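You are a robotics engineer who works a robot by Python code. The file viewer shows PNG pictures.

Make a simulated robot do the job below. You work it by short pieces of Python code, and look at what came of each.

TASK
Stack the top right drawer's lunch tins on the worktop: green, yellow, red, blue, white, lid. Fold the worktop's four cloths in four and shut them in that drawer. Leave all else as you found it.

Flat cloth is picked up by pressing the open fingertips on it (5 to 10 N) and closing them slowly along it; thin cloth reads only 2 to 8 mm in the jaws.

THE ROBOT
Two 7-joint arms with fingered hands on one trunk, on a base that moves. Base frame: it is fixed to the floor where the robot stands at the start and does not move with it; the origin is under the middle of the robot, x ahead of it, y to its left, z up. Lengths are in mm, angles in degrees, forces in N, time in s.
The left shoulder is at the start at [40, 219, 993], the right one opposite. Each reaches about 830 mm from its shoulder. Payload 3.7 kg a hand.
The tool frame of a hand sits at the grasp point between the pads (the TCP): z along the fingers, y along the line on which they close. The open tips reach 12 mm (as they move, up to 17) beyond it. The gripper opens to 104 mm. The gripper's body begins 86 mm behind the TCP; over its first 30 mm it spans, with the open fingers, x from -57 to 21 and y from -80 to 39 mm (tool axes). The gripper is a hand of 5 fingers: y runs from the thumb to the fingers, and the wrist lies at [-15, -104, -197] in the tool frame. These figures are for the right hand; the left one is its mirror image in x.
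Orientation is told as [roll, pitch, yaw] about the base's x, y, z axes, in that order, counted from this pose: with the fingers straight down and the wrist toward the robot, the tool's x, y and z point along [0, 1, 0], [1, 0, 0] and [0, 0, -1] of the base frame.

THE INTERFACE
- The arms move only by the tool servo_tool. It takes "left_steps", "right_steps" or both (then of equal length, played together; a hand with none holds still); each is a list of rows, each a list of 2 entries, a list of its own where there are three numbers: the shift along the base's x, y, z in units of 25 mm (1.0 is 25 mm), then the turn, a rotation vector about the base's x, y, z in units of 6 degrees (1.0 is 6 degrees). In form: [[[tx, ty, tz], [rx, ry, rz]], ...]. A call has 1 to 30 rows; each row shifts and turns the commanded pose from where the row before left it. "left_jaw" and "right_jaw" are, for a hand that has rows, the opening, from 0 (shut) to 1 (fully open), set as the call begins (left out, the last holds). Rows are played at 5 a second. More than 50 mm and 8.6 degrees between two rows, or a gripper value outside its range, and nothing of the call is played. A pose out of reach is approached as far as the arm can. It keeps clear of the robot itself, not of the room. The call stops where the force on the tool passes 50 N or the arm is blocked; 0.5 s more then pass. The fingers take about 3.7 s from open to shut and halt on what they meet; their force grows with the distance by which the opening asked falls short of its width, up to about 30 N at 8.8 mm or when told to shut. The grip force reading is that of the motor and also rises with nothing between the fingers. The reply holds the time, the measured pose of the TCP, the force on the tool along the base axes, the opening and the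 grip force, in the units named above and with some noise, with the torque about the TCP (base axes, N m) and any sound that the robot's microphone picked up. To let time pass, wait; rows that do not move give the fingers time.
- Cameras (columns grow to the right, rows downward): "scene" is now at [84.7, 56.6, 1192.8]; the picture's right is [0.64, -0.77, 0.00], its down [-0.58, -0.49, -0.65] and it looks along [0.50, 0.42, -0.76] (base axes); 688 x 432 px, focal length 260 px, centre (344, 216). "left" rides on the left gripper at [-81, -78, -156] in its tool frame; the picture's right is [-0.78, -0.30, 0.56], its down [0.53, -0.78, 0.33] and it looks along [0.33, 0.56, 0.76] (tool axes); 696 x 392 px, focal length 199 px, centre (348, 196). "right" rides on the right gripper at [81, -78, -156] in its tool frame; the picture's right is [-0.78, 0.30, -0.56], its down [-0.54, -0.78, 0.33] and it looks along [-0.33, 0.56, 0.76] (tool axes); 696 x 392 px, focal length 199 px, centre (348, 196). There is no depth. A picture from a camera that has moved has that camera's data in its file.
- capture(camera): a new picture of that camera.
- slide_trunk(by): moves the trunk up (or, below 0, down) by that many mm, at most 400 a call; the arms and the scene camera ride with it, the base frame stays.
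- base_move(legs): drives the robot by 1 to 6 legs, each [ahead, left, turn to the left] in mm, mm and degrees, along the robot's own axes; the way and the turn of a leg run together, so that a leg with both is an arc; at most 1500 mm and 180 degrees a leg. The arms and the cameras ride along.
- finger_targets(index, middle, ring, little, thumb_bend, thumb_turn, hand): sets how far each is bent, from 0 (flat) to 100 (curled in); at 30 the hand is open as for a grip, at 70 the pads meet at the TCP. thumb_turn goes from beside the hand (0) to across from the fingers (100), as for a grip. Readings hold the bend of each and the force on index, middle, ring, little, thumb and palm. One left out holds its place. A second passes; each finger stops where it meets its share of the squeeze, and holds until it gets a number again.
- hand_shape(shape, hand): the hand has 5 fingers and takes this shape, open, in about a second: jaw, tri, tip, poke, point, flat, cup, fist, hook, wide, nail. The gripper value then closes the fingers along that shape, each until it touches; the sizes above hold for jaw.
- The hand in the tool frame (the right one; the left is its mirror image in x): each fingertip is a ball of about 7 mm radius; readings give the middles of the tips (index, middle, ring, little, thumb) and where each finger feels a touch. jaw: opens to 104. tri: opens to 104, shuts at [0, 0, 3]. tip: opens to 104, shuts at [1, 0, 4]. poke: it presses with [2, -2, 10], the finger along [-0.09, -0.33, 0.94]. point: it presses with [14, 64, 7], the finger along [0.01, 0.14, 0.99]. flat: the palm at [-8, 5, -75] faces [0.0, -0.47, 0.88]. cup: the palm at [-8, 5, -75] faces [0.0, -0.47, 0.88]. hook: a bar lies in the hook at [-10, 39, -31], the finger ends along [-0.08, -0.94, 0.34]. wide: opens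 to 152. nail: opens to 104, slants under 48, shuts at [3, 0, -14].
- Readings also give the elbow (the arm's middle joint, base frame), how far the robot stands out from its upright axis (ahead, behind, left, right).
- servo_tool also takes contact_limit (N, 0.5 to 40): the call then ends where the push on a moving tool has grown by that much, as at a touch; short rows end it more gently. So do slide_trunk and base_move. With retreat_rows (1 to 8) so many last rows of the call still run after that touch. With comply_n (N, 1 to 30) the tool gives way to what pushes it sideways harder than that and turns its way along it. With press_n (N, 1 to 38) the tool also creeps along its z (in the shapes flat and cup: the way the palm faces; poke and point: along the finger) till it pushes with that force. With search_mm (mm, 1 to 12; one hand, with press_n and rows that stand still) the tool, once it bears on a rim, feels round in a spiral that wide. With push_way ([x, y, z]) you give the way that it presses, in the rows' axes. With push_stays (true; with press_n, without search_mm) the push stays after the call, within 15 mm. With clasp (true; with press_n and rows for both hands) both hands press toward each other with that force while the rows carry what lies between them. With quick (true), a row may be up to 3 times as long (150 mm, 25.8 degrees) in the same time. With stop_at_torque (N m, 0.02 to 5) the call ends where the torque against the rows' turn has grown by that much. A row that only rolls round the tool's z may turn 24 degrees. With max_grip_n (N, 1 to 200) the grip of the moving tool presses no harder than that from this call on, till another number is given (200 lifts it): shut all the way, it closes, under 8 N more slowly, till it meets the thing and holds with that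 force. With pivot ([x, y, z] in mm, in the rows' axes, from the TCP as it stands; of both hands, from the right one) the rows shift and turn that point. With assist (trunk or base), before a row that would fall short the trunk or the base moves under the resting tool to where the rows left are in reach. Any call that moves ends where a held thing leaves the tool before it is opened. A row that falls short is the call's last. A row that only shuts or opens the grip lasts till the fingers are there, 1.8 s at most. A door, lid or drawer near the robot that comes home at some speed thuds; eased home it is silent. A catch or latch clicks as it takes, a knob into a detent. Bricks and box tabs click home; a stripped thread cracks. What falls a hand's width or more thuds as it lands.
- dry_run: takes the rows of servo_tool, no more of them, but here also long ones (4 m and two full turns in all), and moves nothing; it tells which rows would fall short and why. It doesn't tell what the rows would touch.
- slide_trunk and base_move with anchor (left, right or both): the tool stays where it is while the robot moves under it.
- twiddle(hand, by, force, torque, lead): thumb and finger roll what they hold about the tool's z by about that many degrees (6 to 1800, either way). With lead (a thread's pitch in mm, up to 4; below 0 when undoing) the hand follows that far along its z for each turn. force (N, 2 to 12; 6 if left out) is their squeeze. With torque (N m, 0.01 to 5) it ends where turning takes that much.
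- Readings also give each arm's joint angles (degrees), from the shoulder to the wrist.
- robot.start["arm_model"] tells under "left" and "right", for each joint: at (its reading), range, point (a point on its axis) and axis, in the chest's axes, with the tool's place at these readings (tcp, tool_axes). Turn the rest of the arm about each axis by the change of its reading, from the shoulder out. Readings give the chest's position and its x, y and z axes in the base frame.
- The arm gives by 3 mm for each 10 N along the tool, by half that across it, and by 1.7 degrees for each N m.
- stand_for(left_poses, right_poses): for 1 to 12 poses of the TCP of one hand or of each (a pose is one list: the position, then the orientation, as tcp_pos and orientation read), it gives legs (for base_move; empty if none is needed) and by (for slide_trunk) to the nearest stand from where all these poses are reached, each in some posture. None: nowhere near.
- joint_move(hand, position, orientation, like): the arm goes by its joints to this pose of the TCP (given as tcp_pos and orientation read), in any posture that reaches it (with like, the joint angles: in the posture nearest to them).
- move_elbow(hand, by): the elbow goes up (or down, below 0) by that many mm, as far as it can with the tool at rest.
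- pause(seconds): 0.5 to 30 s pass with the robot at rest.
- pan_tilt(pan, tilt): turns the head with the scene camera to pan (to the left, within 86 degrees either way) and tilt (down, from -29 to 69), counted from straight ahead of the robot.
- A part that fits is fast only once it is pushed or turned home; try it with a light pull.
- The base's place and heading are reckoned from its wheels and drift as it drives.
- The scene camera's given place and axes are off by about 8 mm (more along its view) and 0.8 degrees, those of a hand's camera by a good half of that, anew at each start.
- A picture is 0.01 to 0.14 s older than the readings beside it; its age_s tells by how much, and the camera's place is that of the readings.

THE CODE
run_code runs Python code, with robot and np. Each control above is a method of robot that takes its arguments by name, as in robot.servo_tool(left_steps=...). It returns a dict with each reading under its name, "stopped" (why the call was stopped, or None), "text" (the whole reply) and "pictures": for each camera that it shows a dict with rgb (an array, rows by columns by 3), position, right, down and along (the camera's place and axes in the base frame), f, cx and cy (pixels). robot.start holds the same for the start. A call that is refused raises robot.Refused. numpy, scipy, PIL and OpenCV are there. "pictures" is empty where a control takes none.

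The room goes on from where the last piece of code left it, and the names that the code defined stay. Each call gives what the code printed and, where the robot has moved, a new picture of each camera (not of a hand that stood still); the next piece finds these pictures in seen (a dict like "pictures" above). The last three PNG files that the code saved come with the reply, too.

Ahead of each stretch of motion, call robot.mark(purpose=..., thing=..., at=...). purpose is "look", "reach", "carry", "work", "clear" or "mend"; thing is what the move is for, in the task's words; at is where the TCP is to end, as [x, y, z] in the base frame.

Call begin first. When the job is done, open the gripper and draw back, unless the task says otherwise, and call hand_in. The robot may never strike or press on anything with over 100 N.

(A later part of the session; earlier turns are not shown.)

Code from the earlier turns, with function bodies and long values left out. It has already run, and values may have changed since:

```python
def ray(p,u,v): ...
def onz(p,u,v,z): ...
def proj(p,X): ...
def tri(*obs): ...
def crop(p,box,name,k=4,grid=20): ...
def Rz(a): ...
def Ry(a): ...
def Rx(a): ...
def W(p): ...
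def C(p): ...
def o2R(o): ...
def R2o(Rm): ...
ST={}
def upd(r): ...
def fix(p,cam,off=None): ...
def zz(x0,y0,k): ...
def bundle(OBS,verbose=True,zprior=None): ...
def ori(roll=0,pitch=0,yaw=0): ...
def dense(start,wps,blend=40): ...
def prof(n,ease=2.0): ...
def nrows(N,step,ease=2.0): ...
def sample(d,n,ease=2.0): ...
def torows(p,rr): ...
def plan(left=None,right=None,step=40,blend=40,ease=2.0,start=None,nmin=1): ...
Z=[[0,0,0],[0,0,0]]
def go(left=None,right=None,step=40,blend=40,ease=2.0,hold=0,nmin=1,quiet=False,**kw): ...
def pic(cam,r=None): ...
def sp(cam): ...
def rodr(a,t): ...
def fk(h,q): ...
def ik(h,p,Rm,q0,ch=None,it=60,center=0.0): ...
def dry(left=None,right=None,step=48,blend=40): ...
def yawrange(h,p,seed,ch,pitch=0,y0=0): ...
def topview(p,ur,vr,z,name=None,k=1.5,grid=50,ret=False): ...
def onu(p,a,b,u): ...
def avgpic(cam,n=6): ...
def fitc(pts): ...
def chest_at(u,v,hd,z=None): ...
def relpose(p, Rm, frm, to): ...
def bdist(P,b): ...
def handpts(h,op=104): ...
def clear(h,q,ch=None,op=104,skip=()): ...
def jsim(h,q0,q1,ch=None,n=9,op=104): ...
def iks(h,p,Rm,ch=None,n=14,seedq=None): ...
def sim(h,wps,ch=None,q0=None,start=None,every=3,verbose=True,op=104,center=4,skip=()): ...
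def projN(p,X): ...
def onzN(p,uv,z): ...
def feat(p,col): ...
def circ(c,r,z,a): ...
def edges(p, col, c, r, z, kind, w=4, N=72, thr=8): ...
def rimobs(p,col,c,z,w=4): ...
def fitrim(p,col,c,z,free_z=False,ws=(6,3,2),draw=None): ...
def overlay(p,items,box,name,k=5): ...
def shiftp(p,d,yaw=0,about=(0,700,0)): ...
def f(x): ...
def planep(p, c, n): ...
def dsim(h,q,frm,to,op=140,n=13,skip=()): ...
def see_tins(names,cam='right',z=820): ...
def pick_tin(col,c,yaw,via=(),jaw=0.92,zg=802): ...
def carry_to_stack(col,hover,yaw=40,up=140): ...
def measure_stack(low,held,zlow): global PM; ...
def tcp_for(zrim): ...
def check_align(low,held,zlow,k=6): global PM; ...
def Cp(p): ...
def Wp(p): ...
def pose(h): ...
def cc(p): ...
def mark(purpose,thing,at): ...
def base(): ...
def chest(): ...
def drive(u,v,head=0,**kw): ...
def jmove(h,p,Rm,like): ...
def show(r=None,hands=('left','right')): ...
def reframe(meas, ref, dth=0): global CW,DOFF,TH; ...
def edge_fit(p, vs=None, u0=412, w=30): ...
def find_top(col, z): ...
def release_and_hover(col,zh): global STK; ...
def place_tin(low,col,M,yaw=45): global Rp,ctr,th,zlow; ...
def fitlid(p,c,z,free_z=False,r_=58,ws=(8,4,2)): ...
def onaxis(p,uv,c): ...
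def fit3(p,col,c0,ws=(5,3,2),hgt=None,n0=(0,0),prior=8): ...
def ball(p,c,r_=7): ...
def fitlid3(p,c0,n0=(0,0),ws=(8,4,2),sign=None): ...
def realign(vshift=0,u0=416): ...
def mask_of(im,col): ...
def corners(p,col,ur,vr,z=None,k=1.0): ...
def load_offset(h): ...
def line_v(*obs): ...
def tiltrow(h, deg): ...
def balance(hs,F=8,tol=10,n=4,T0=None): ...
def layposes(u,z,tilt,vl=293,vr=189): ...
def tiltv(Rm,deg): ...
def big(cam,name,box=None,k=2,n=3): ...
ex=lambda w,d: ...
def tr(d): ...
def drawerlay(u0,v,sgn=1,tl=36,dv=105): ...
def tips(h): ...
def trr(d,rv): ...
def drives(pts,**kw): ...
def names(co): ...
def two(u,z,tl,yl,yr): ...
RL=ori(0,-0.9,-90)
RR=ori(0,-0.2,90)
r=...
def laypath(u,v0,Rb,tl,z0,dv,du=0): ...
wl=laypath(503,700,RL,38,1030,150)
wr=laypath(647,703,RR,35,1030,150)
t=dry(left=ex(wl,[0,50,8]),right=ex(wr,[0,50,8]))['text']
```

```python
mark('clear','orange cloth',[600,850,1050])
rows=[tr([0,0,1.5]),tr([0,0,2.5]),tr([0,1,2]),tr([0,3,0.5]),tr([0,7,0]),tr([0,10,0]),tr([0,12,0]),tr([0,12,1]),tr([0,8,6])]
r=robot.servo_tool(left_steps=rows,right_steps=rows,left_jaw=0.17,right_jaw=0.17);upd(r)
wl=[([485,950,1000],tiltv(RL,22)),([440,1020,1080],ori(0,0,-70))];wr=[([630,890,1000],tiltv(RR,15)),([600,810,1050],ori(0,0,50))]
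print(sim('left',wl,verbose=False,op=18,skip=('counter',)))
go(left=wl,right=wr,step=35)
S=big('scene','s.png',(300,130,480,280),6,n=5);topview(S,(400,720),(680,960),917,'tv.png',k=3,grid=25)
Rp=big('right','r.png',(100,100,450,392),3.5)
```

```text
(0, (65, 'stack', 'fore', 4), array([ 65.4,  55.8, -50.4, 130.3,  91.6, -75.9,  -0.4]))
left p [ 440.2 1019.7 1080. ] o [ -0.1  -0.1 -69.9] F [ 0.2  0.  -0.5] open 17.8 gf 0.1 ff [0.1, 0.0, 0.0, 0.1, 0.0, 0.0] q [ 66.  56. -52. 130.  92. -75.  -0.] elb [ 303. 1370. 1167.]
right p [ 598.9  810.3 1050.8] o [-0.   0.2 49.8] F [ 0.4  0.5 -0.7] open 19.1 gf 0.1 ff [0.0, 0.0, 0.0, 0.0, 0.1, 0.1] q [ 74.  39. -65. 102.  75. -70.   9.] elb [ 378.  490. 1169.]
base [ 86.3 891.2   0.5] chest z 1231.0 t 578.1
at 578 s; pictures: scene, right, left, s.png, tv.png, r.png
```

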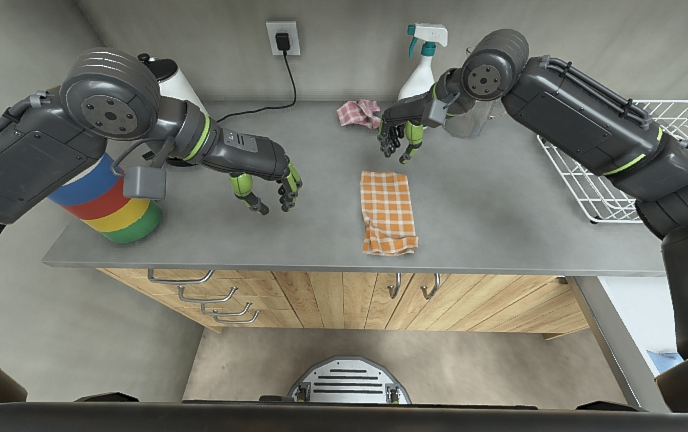

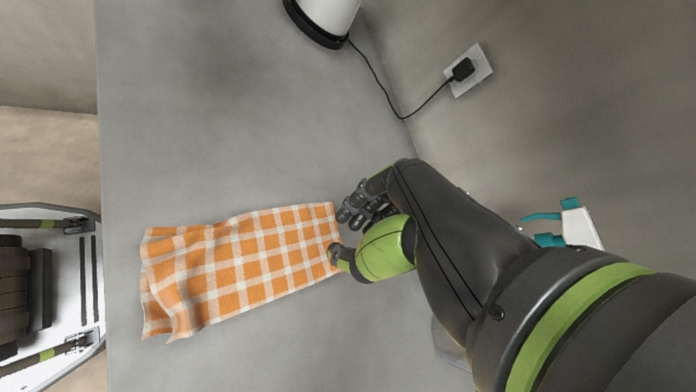

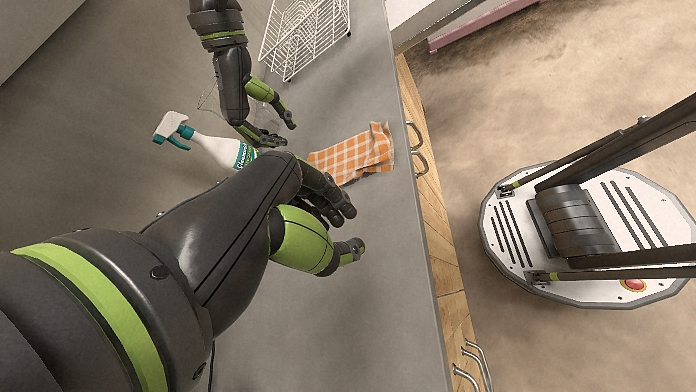

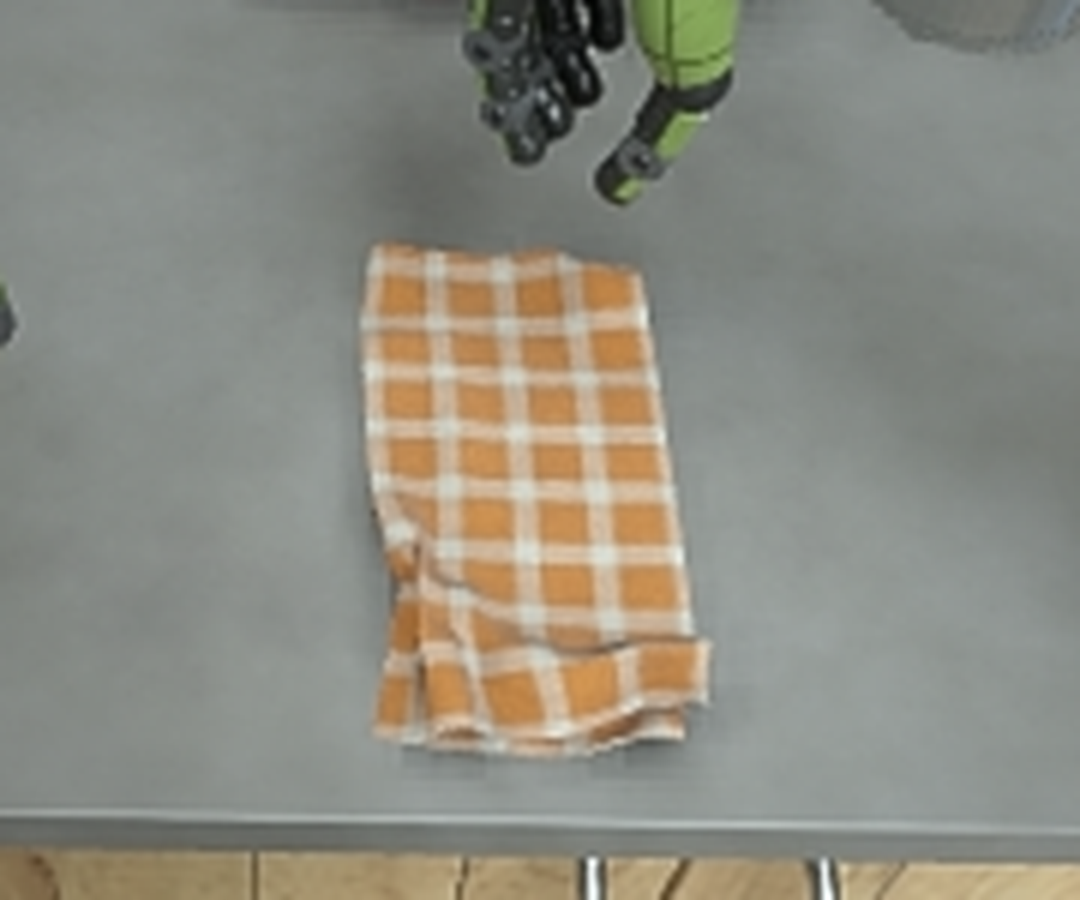

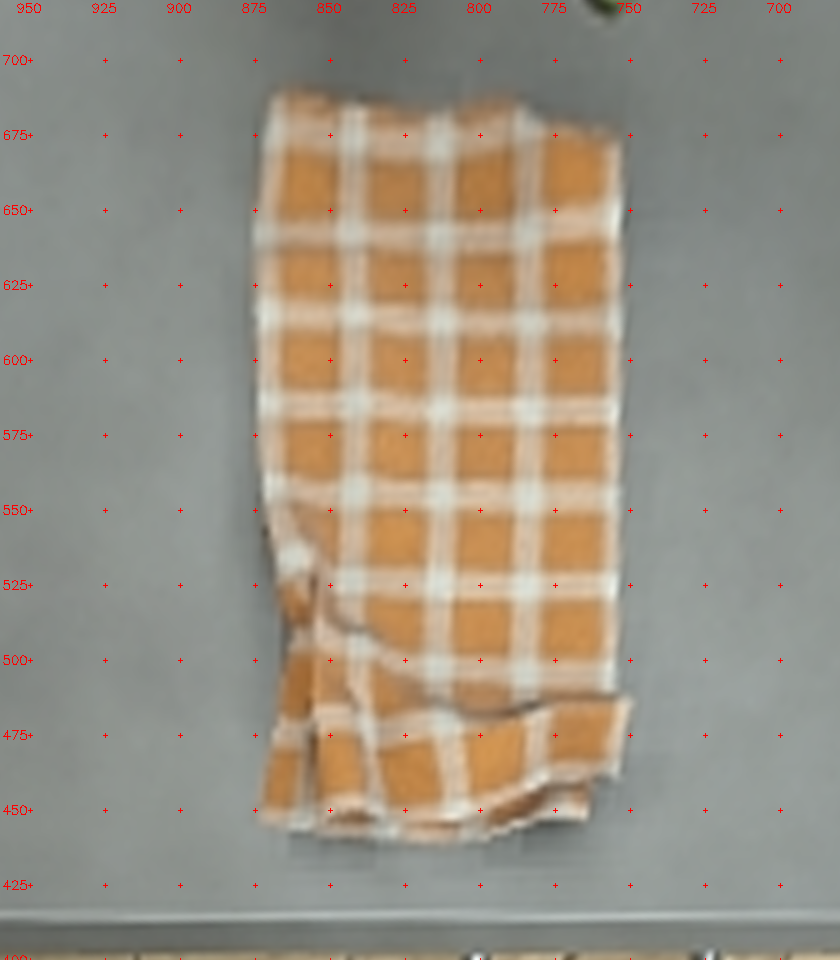

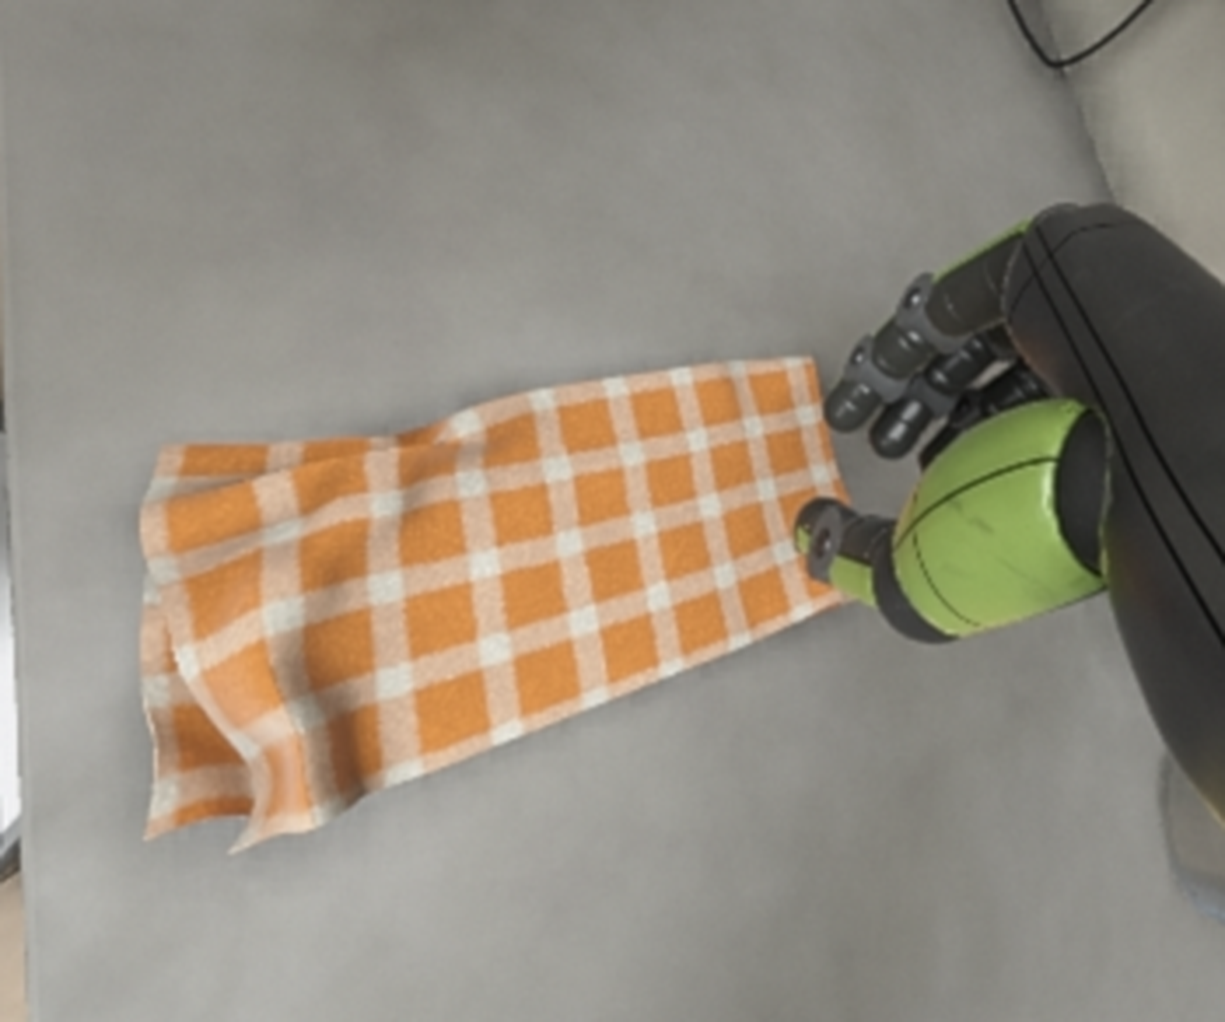

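```python
RV=ori(0,-0.1,0)
mark('reach','orange cloth',[558,818,923])
go(right=[([565,818,980],ori(0,0,6)),([558,818,948],RV)],step=30,right_jaw=0.58,hold=1)
Rp=fix(avgpic('right',4),'right');topview(Rp,(400,720),(680,960),917,'tv.png',k=3,grid=25)
```

```text
right p [558.8 818.  947.4] o [0.1 0.  0.1] F [ 0.3  0.3 -0.2] open 60.0 gf 0.0 ff [0.0, 0.0, 0.0, 0.1, 0.0, 0.0] q [ 62.  33. -74. 116.  32. -90.  75.] elb [ 375.  522. 1105.]
base [ 86.3 891.2   0.5] chest z 1230.9 t 581.4
at 581 s; pictures: scene, right, tv.png
```

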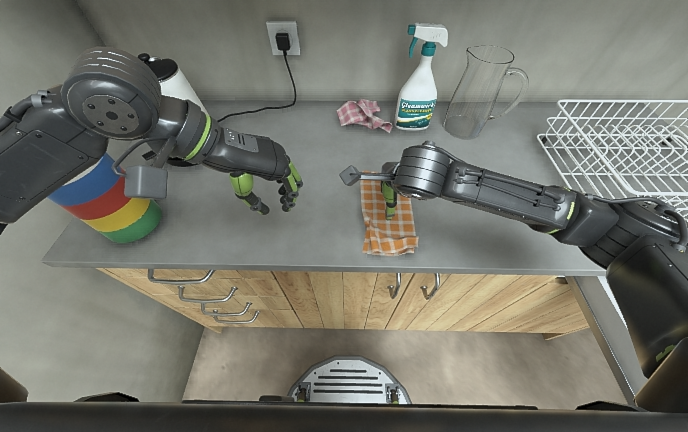

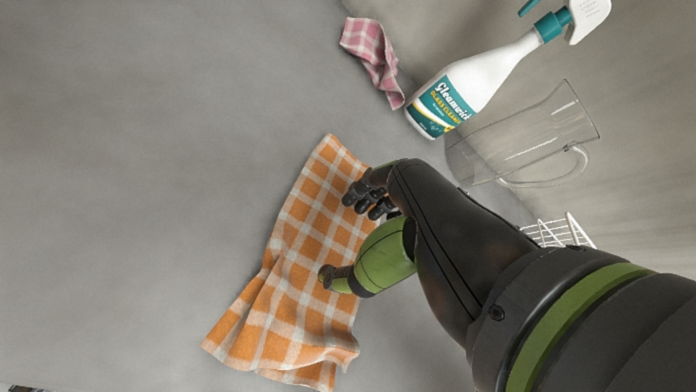

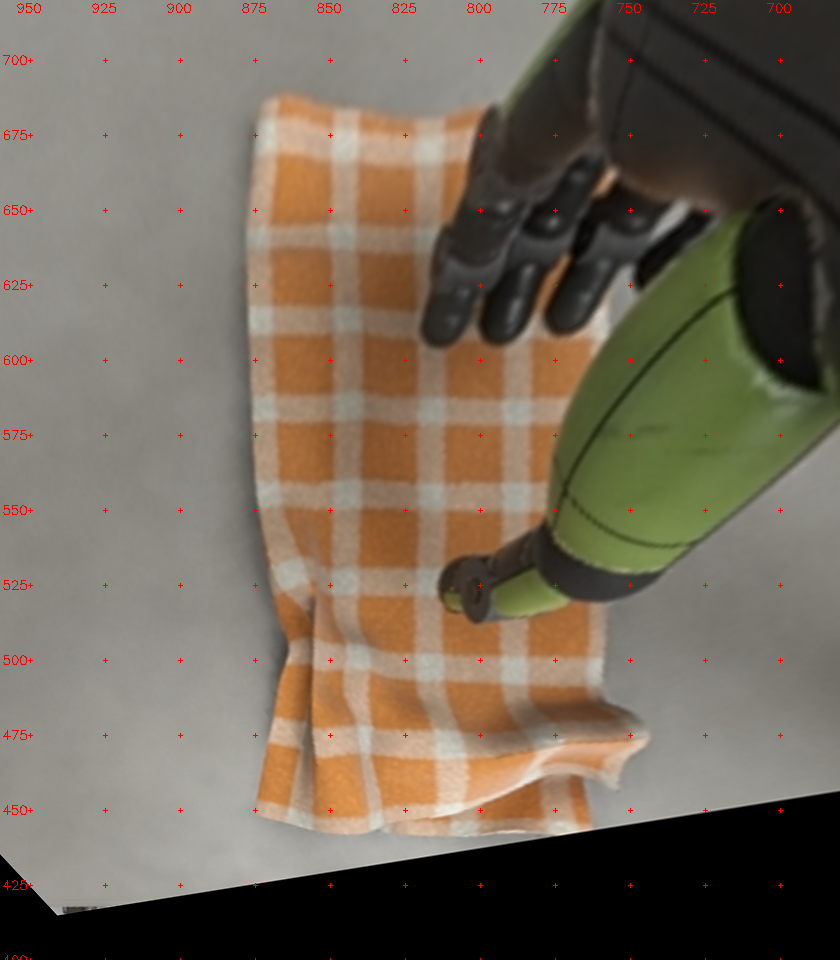

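```python
go(right=[([557.5,820,931],RV)],step=15,quiet=True)
r=robot.servo_tool(right_steps=[Z]*5,press_n=7);show(r,['right']);print(load_offset('right'))
if abs(load_offset('right')[0])>14: balance(['right'],F=7,tol=14,n=3)
if abs(load_offset('right')[0])<=15:
    mark('work','orange cloth',[557,820,923])
    r=robot.servo_tool(right_steps=[Z]*12,press_n=7,right_jaw=0);show(r,['right']);print(ST['right_fingertips'])
    Rp=big('right','r0.png',(150,80,500,392),3)
    mark('carry','orange cloth',[305,62,790])
    go(right=[([557,820,1010],ori(0,0,0)),([520,800,1075],ori(0,0,0))],step=16,hold=2)
    Lp=big('left','l.png',(280,30,440,170),7);S=big('scene','s.png',(340,110,480,260),7)
```

```text
right p [558.5 820.2 922.1] o [-0.3 -0.3  0.1] F [-0.2  0.5  7.1] open 60.1 gf 0.2 ff [0.0, 0.0, 0.1, 0.0, 0.0, 0.0] q [ 59.  32. -76. 114.  28. -88.  75.] elb [ 369.  525. 1093.]
base [ 86.3 891.2   0.5] chest z 1231.2 t 583.7
(np.float64(-36.9), np.float64(-14.1))
load {'right': np.float64(-36.9)} [np.float64(-0.3)]
load {'right': np.float64(15.3)} [np.float64(-0.0)]
load {'right': np.float64(-9.3)} [np.float64(0.1)]
right p [558.3 820.  923.4] o [ 0.  -0.3  0. ] F [-1.1  0.2  8.7] open 3.1 gf 29.9 ff [0.0, 0.0, 0.0, 0.0, 0.0, 0.0] q [ 59.  32. -76. 114.  29. -88.  75.] elb [ 369.  525. 1092.]
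base [ 86.3 891.2   0.5] chest z 1231.2 t 588.8
[[8.0, 11.9, 4.8], [-10.9, 6.6, 3.1], [-27.8, 2.5, 0.5], [-42.8, 5.0, -12.3], [3.2, 0.9, -0.6]]
right p [ 519.4  800.  1071.1] o [-0.4  0.7  0.1] F [ 0.3  0.4 -0.6] open 2.8 gf 30.2 ff [0.1, 0.0, 0.0, 0.0, 0.1, 0.1] q [  79.   36.  -69.  127.   54. -103.   79.] elb [ 391.  506. 1186.]
base [ 86.3 891.2   0.5] chest z 1230.4 t 591.7
at 592 s; pictures: scene, right, r0.png, l.png, s.png
```

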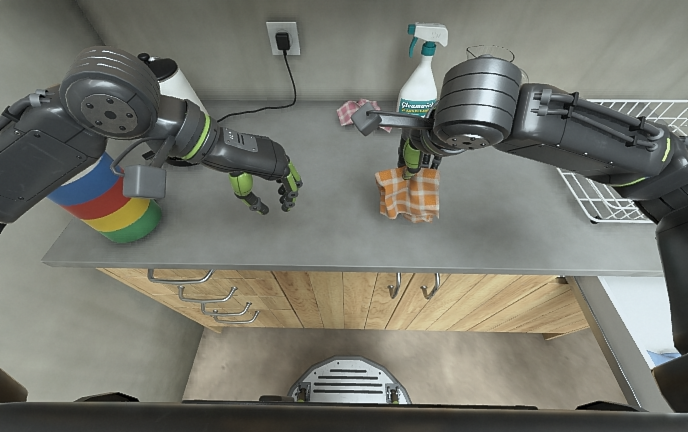

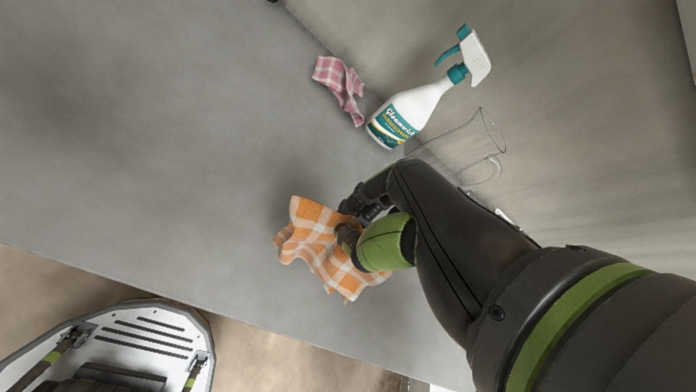

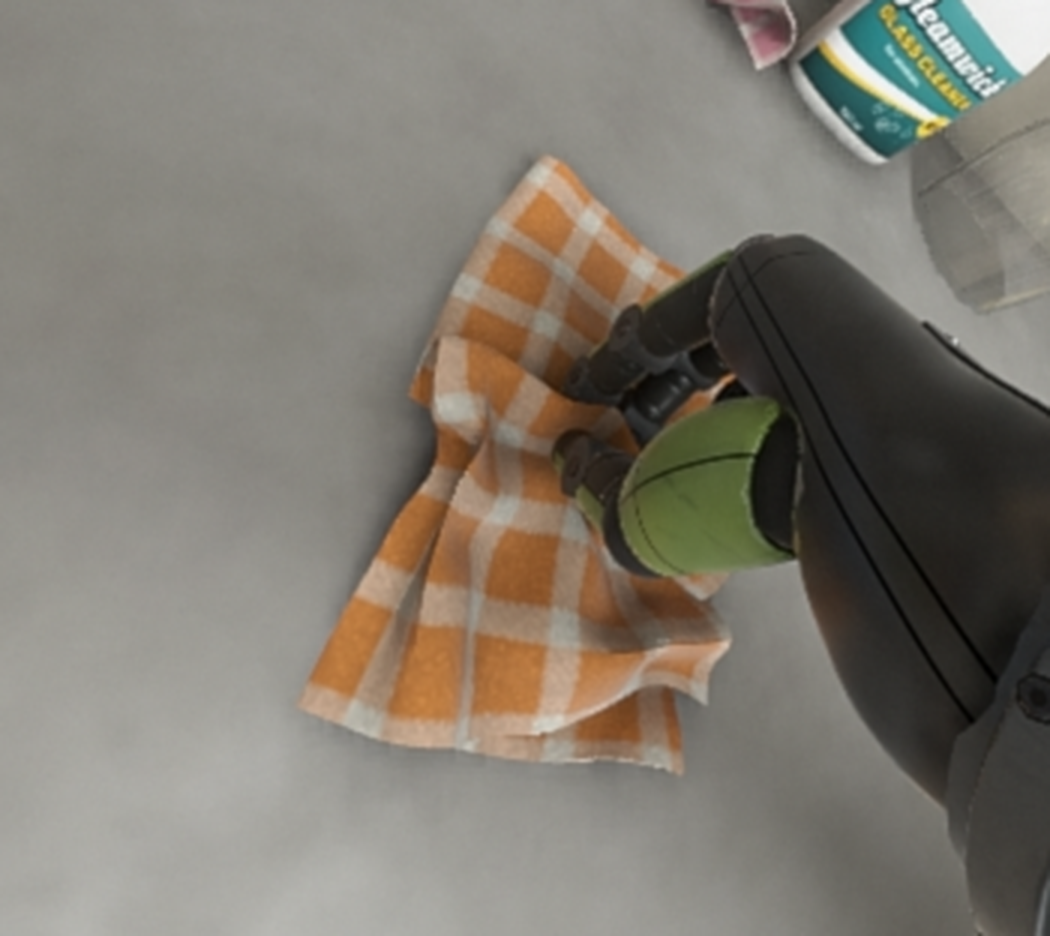

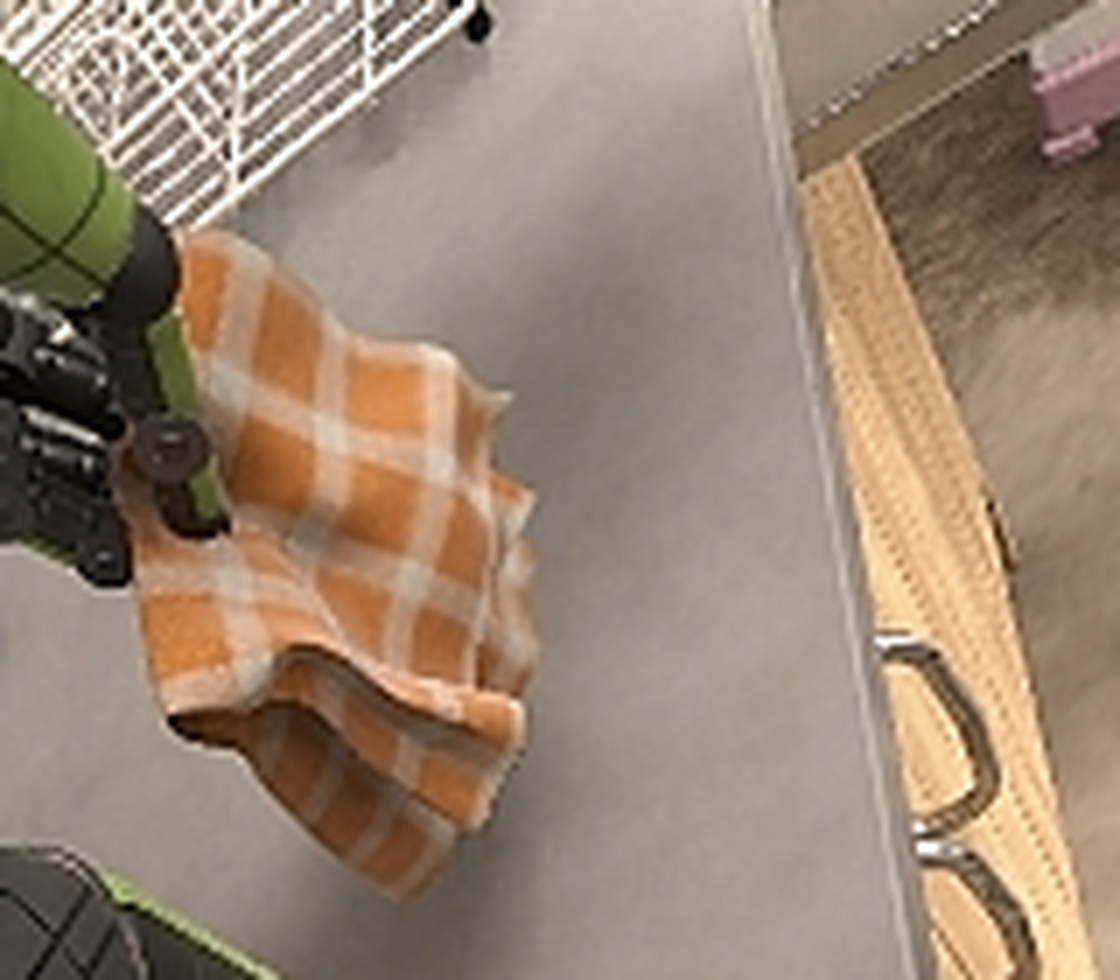

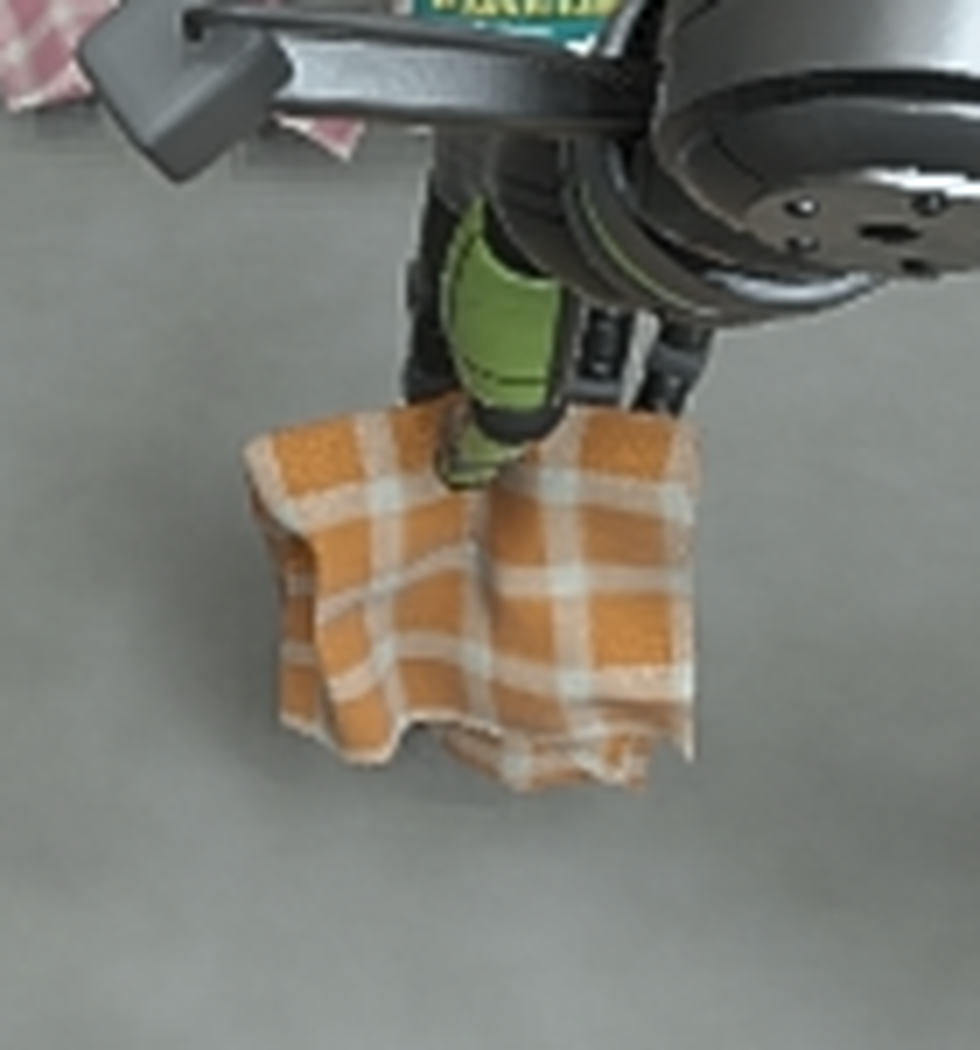

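```python
print(tri((Lp,347.1,148.3),(S,380.4,212.6)))
st=(70,680,-38);mid=(80,790,-8)
for h in('left','right'): print(dsim(h,ST[h+'_joint angles'],base(),st,op=18),dsim(h,ST[h+'_joint angles'],base(),mid,op=18),dsim(h,ST[h+'_joint angles'],mid,st,op=18))
r=drives([mid,st]);show(r)
w=[([290,190,1040],ori(0,4,-15)),([222,66,940],ori(0,16,0))]
print(dry(right=w)['text'][:60],sim('right',w,verbose=False,op=10))
go(right=w,step=36,hold=1)
Rp=big('right','r.png',None,2);topview(Rp,(0,460),(-60,340),773,'tv.png',k=2.5,grid=50);S=big('scene','s.png',(420,140,640,340),5)
```

```text
(array([505.5, 838.6, 981.3]), array([0.8, 0.8]))
(48, 'stack', 'upper', np.float64(0.25)) (70, 'stack', 'upper', np.float64(0.5)) (86, 'stack', 'upper', np.float64(0.0))
(99, 'rack', 'fing', np.float64(0.67)) (146, 'counter', 'tip', np.float64(0.0)) (90, 'rack', 'fing', np.float64(0.5))
left p [ 422.6  559.7 1080. ] o [  -0.2   -0.1 -108.6] F [ 0.2  0.7 -0.1] open 17.8 gf 0.0 ff [0.0, 0.1, 0.0, 0.0, 0.0, 0.1] q [ 66.  56. -52. 130.  92. -75.  -0.] elb [ 534.  919. 1166.]
right p [ 347.2  337.9 1071. ] o [ -0.3   0.8 -38.6] F [ 0.5  0.3 -0.5] open 0.0 gf 30.2 ff [0.0, 0.0, 0.0, 0.0, 0.0, 0.0] q [  79.   36.  -69.  127.   54. -103.   79.] elb [  64.  188. 1186.]
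base [ 69.1 684.3 -38.1] chest z 1230.5 t 595.5
8 rows: every row is in reach
every row is in reach
right fingertips at the last pose, as  (0, (78, 'dright', 'tip', 12), array([ 69.2,  64. , -73.5,  82.2,  89.3, -66.9, -23. ]))
right p [222.7  66.6 940.3] o [ 0.1 15.8  0. ] F [ 0.8 -0.3 -0.6] open 0.0 gf 29.8 ff [0.0, 0.1, 0.1, 0.0, 0.0, 0.0] q [ 64.  63. -66.  82.  87. -69. -23.] elb [ -90.  179. 1169.]
base [ 69.1 684.3 -38.1] chest z 1230.4 t 599.6
at 600 s; pictures: scene, right, left, r.png, tv.png, s.png
```

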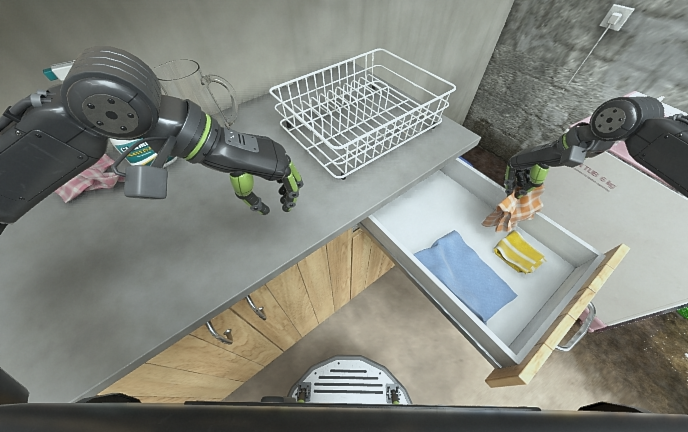

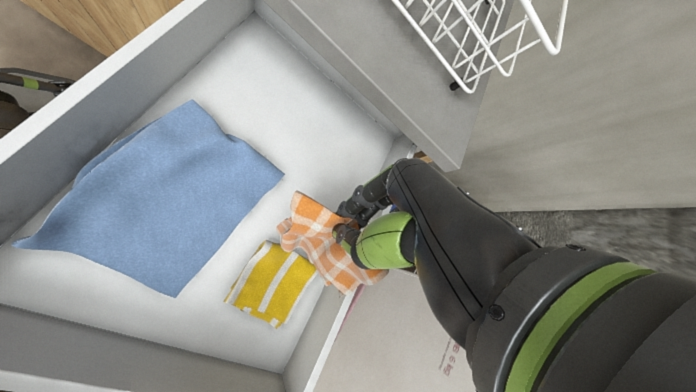

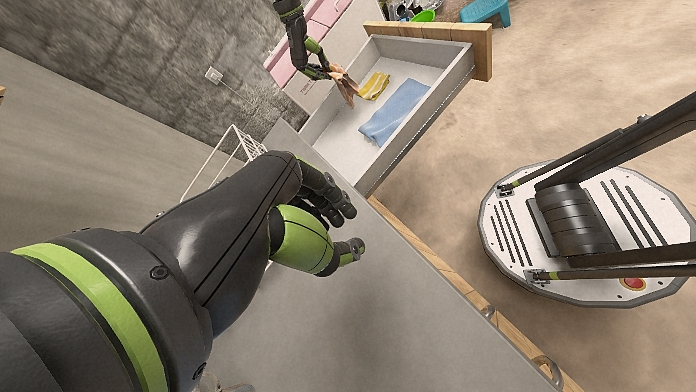

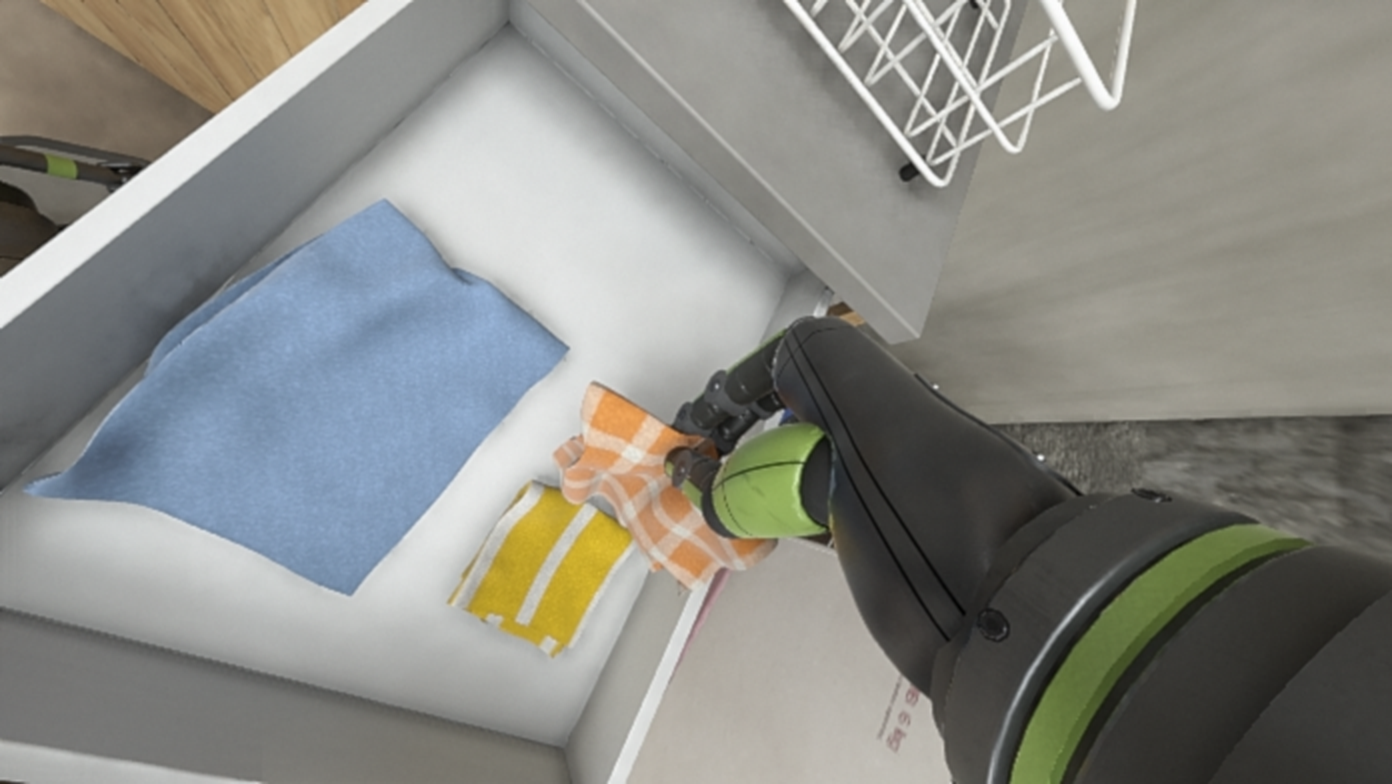

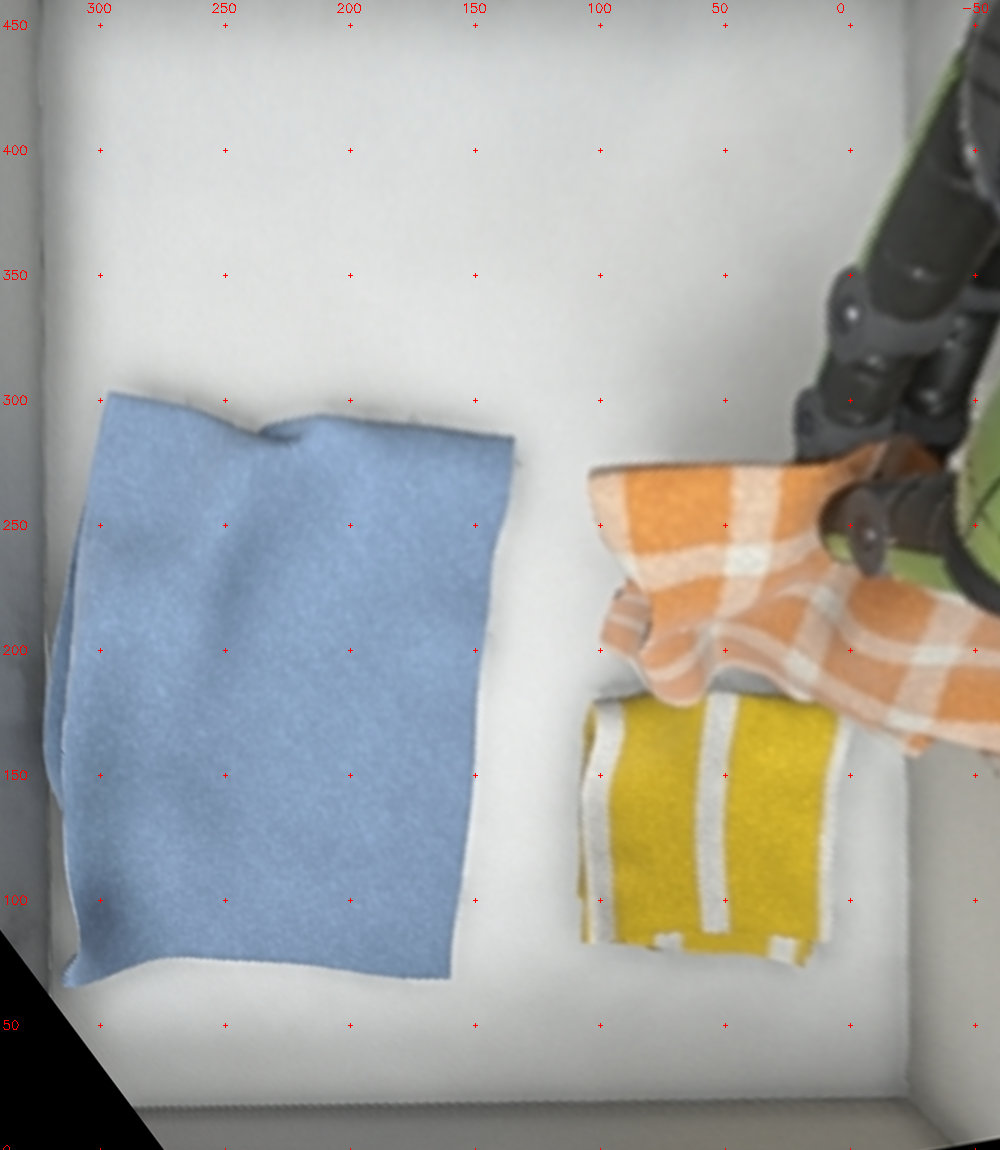

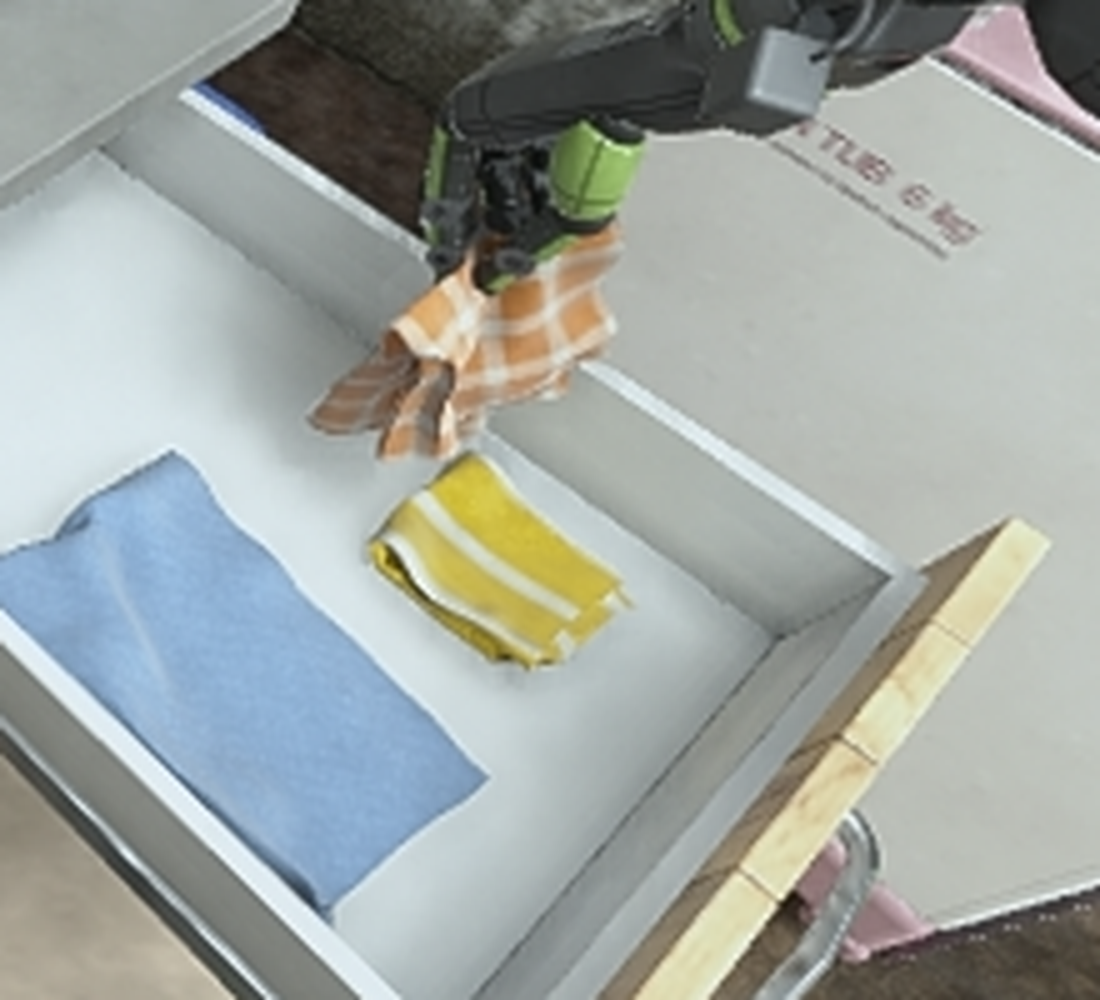

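```python
w=[([216,61,888],ori(0,27,0)),([222,60,866],ori(0,30,0)),([274,60,808],ori(0,33,0)),([306,60,790],ori(0,31,0))]
w2=w+[([318,60,795],ori(0,27,0)),([352,60,797],ori(0,12,0))]
print(dry(right=w2)['text'][:60],sim('right',w,verbose=False,op=6,skip=('dfloor','dright')),sim('right',w2,verbose=False,op=20,skip=('dfloor','dright')))
go(right=w,step=14,blend=15,hold=1)
Rp=big('right','r.png',(100,80,500,392),3);S=big('scene','s.png',(420,140,600,300),6)
```

```text
7 rows: every row is in reach
every row is in reach
right fingertips at the last pose, as  (0, (25, 'counter', 'hand', 7), array([ 64.7,  24.3, -73.1,  26.8,  77.8, -67.4, -38. ])) (0, (10, 'counter', 'fing', 11), array([ 59.3,  31.3, -64.4,  39.6,  83. , -55. , -39.9]))
right p [306.7  59.7 789.1] o [-0.3 31.2 -0.1] F [ 0.5 -0.7 -0.8] open 0.0 gf 30.3 ff [0.0, 0.0, 0.1, 0.1, 0.0, 0.0] q [ 65.  24. -74.  26.  78. -67. -38.] elb [ 109.  230. 1110.]
base [ 69.1 684.3 -38.1] chest z 1230.7 t 604.2
at 604 s; pictures: scene, right, r.png, s.png
```

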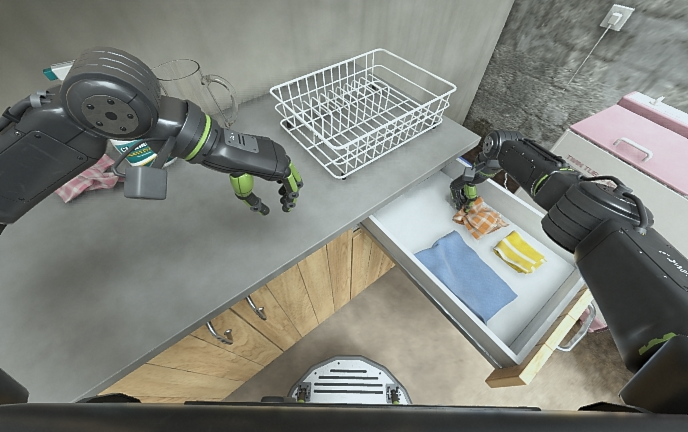

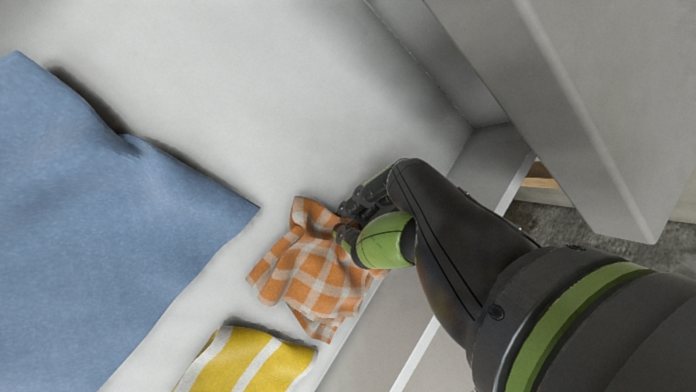

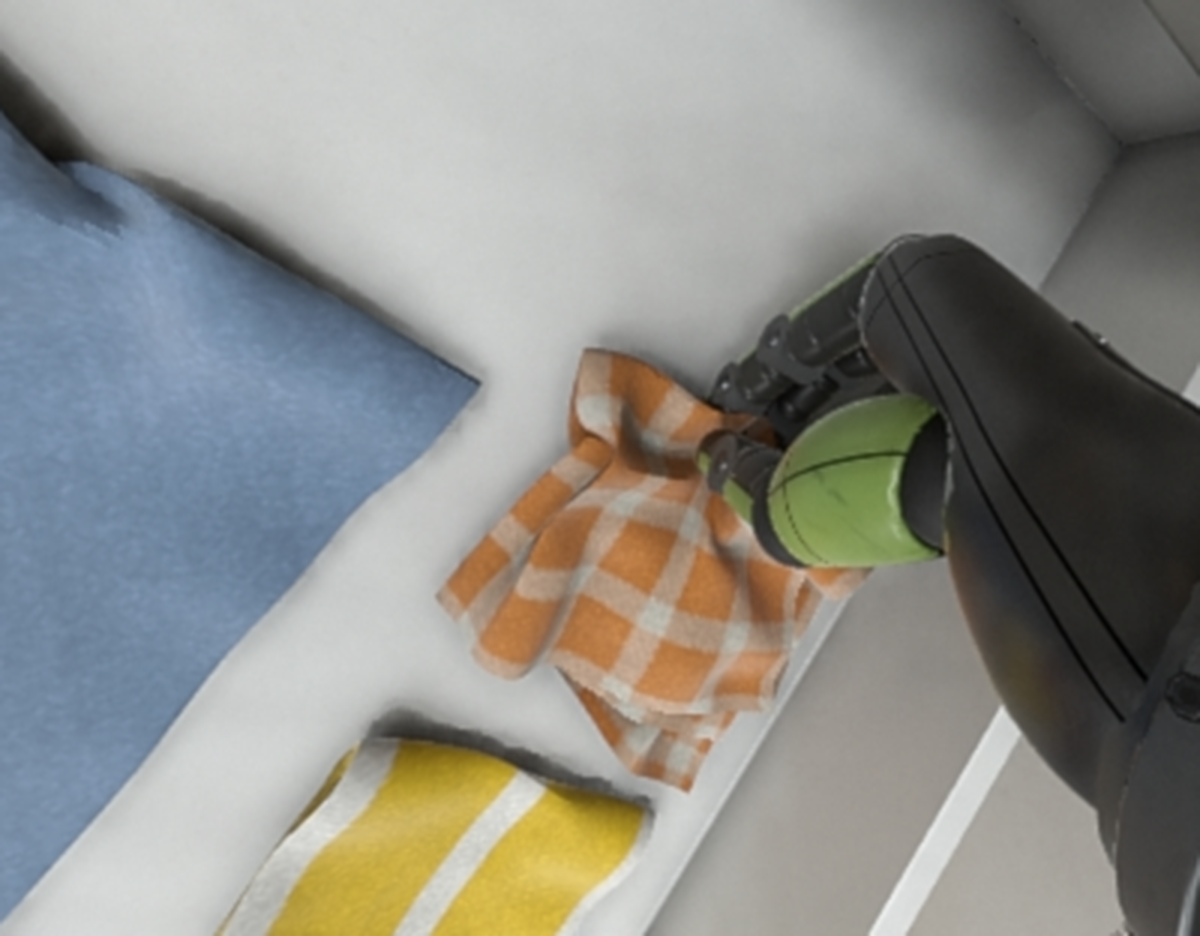

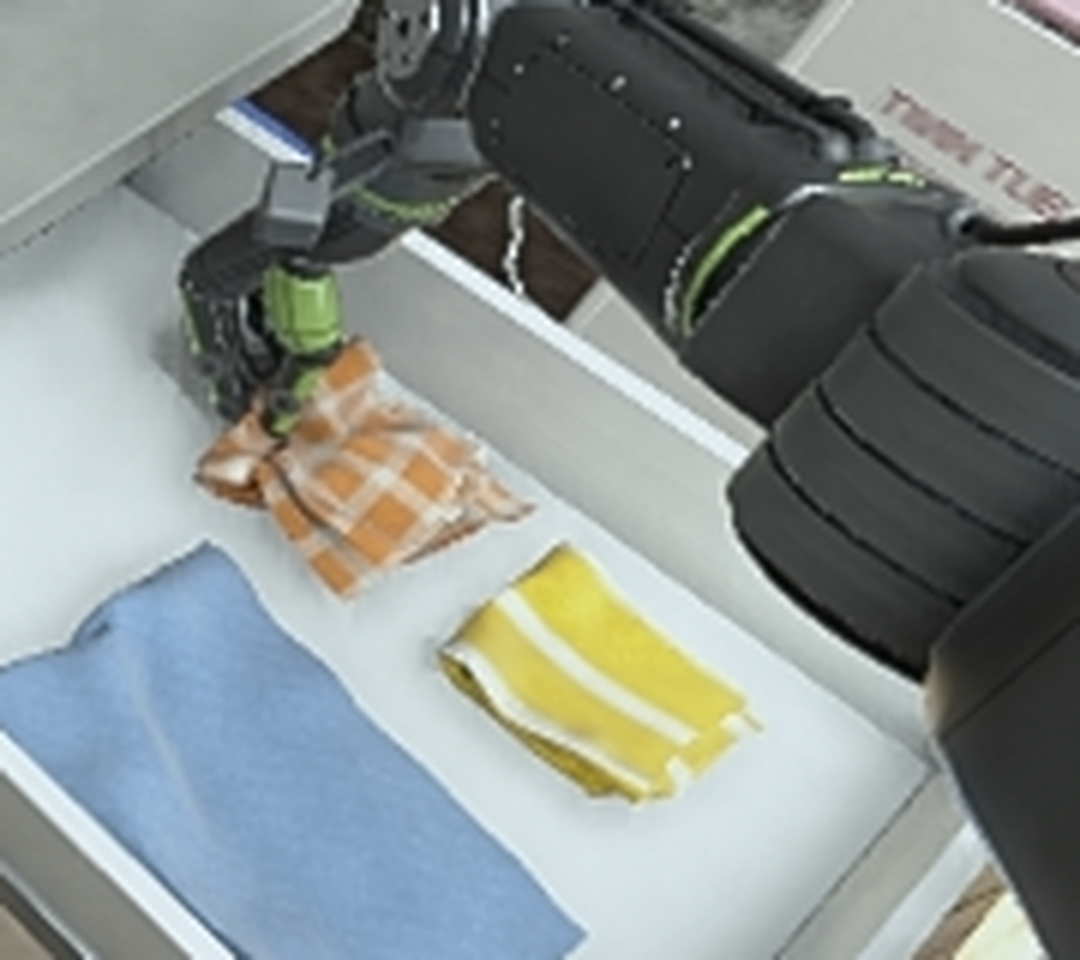

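```python
mark('clear','orange cloth',[280,120,920])
rows=[tr([0,0,1.5]),tr([0,0,2.5]),trr([1,0,1],[0,-1,0]),trr([3,0,0],[0,-2,0]),trr([7,0,-1],[0,-3,0]),trr([10,0,-1],[0,-4,0]),trr([11,0,-1],[0,-4,0]),trr([10,0,1],[0,-4,0]),trr([4,0,6],[0,-3,0])]
r=robot.servo_tool(right_steps=rows,right_jaw=0.2);show(r,['right'])
go(right=[([345,66,850],ori(0,8,0)),([285,100,915],ori(0,8,0))],step=30)
Rp=big('right','r.png',(130,80,460,392),3.5);S=big('scene','s.png',(420,140,600,300),6);topview(Rp,(160,380),(-40,180),778,'tv.png',k=4,grid=25)
```

```text
right p [350.8  59.6 798.6] o [-0.2 10.2  0.1] F [ 0.1 -0.2 -0.5] open 21.3 gf 0.1 ff [0.1, 0.0, 0.0, 0.0, 0.1, 0.0] q [ 58.  33. -64.  42.  84. -54. -40.] elb [  53.  214. 1094.]
base [ 69.1 684.3 -38.1] chest z 1230.8 t 606.5
right p [285.6  99.9 914.8] o [0.1 8.1 0.1] F [ 0.5 -0.  -0.6] open 21.3 gf 0.0 ff [0.1, 0.0, 0.0, 0.0, 0.0, 0.0] q [ 59.  58. -64.  84.  83. -60. -18.] elb [ -68.  182. 1145.]
base [ 69.1 684.3 -38.1] chest z 1230.9 t 608.9
at 609 s; pictures: scene, right, r.png, s.png, tv.png
```

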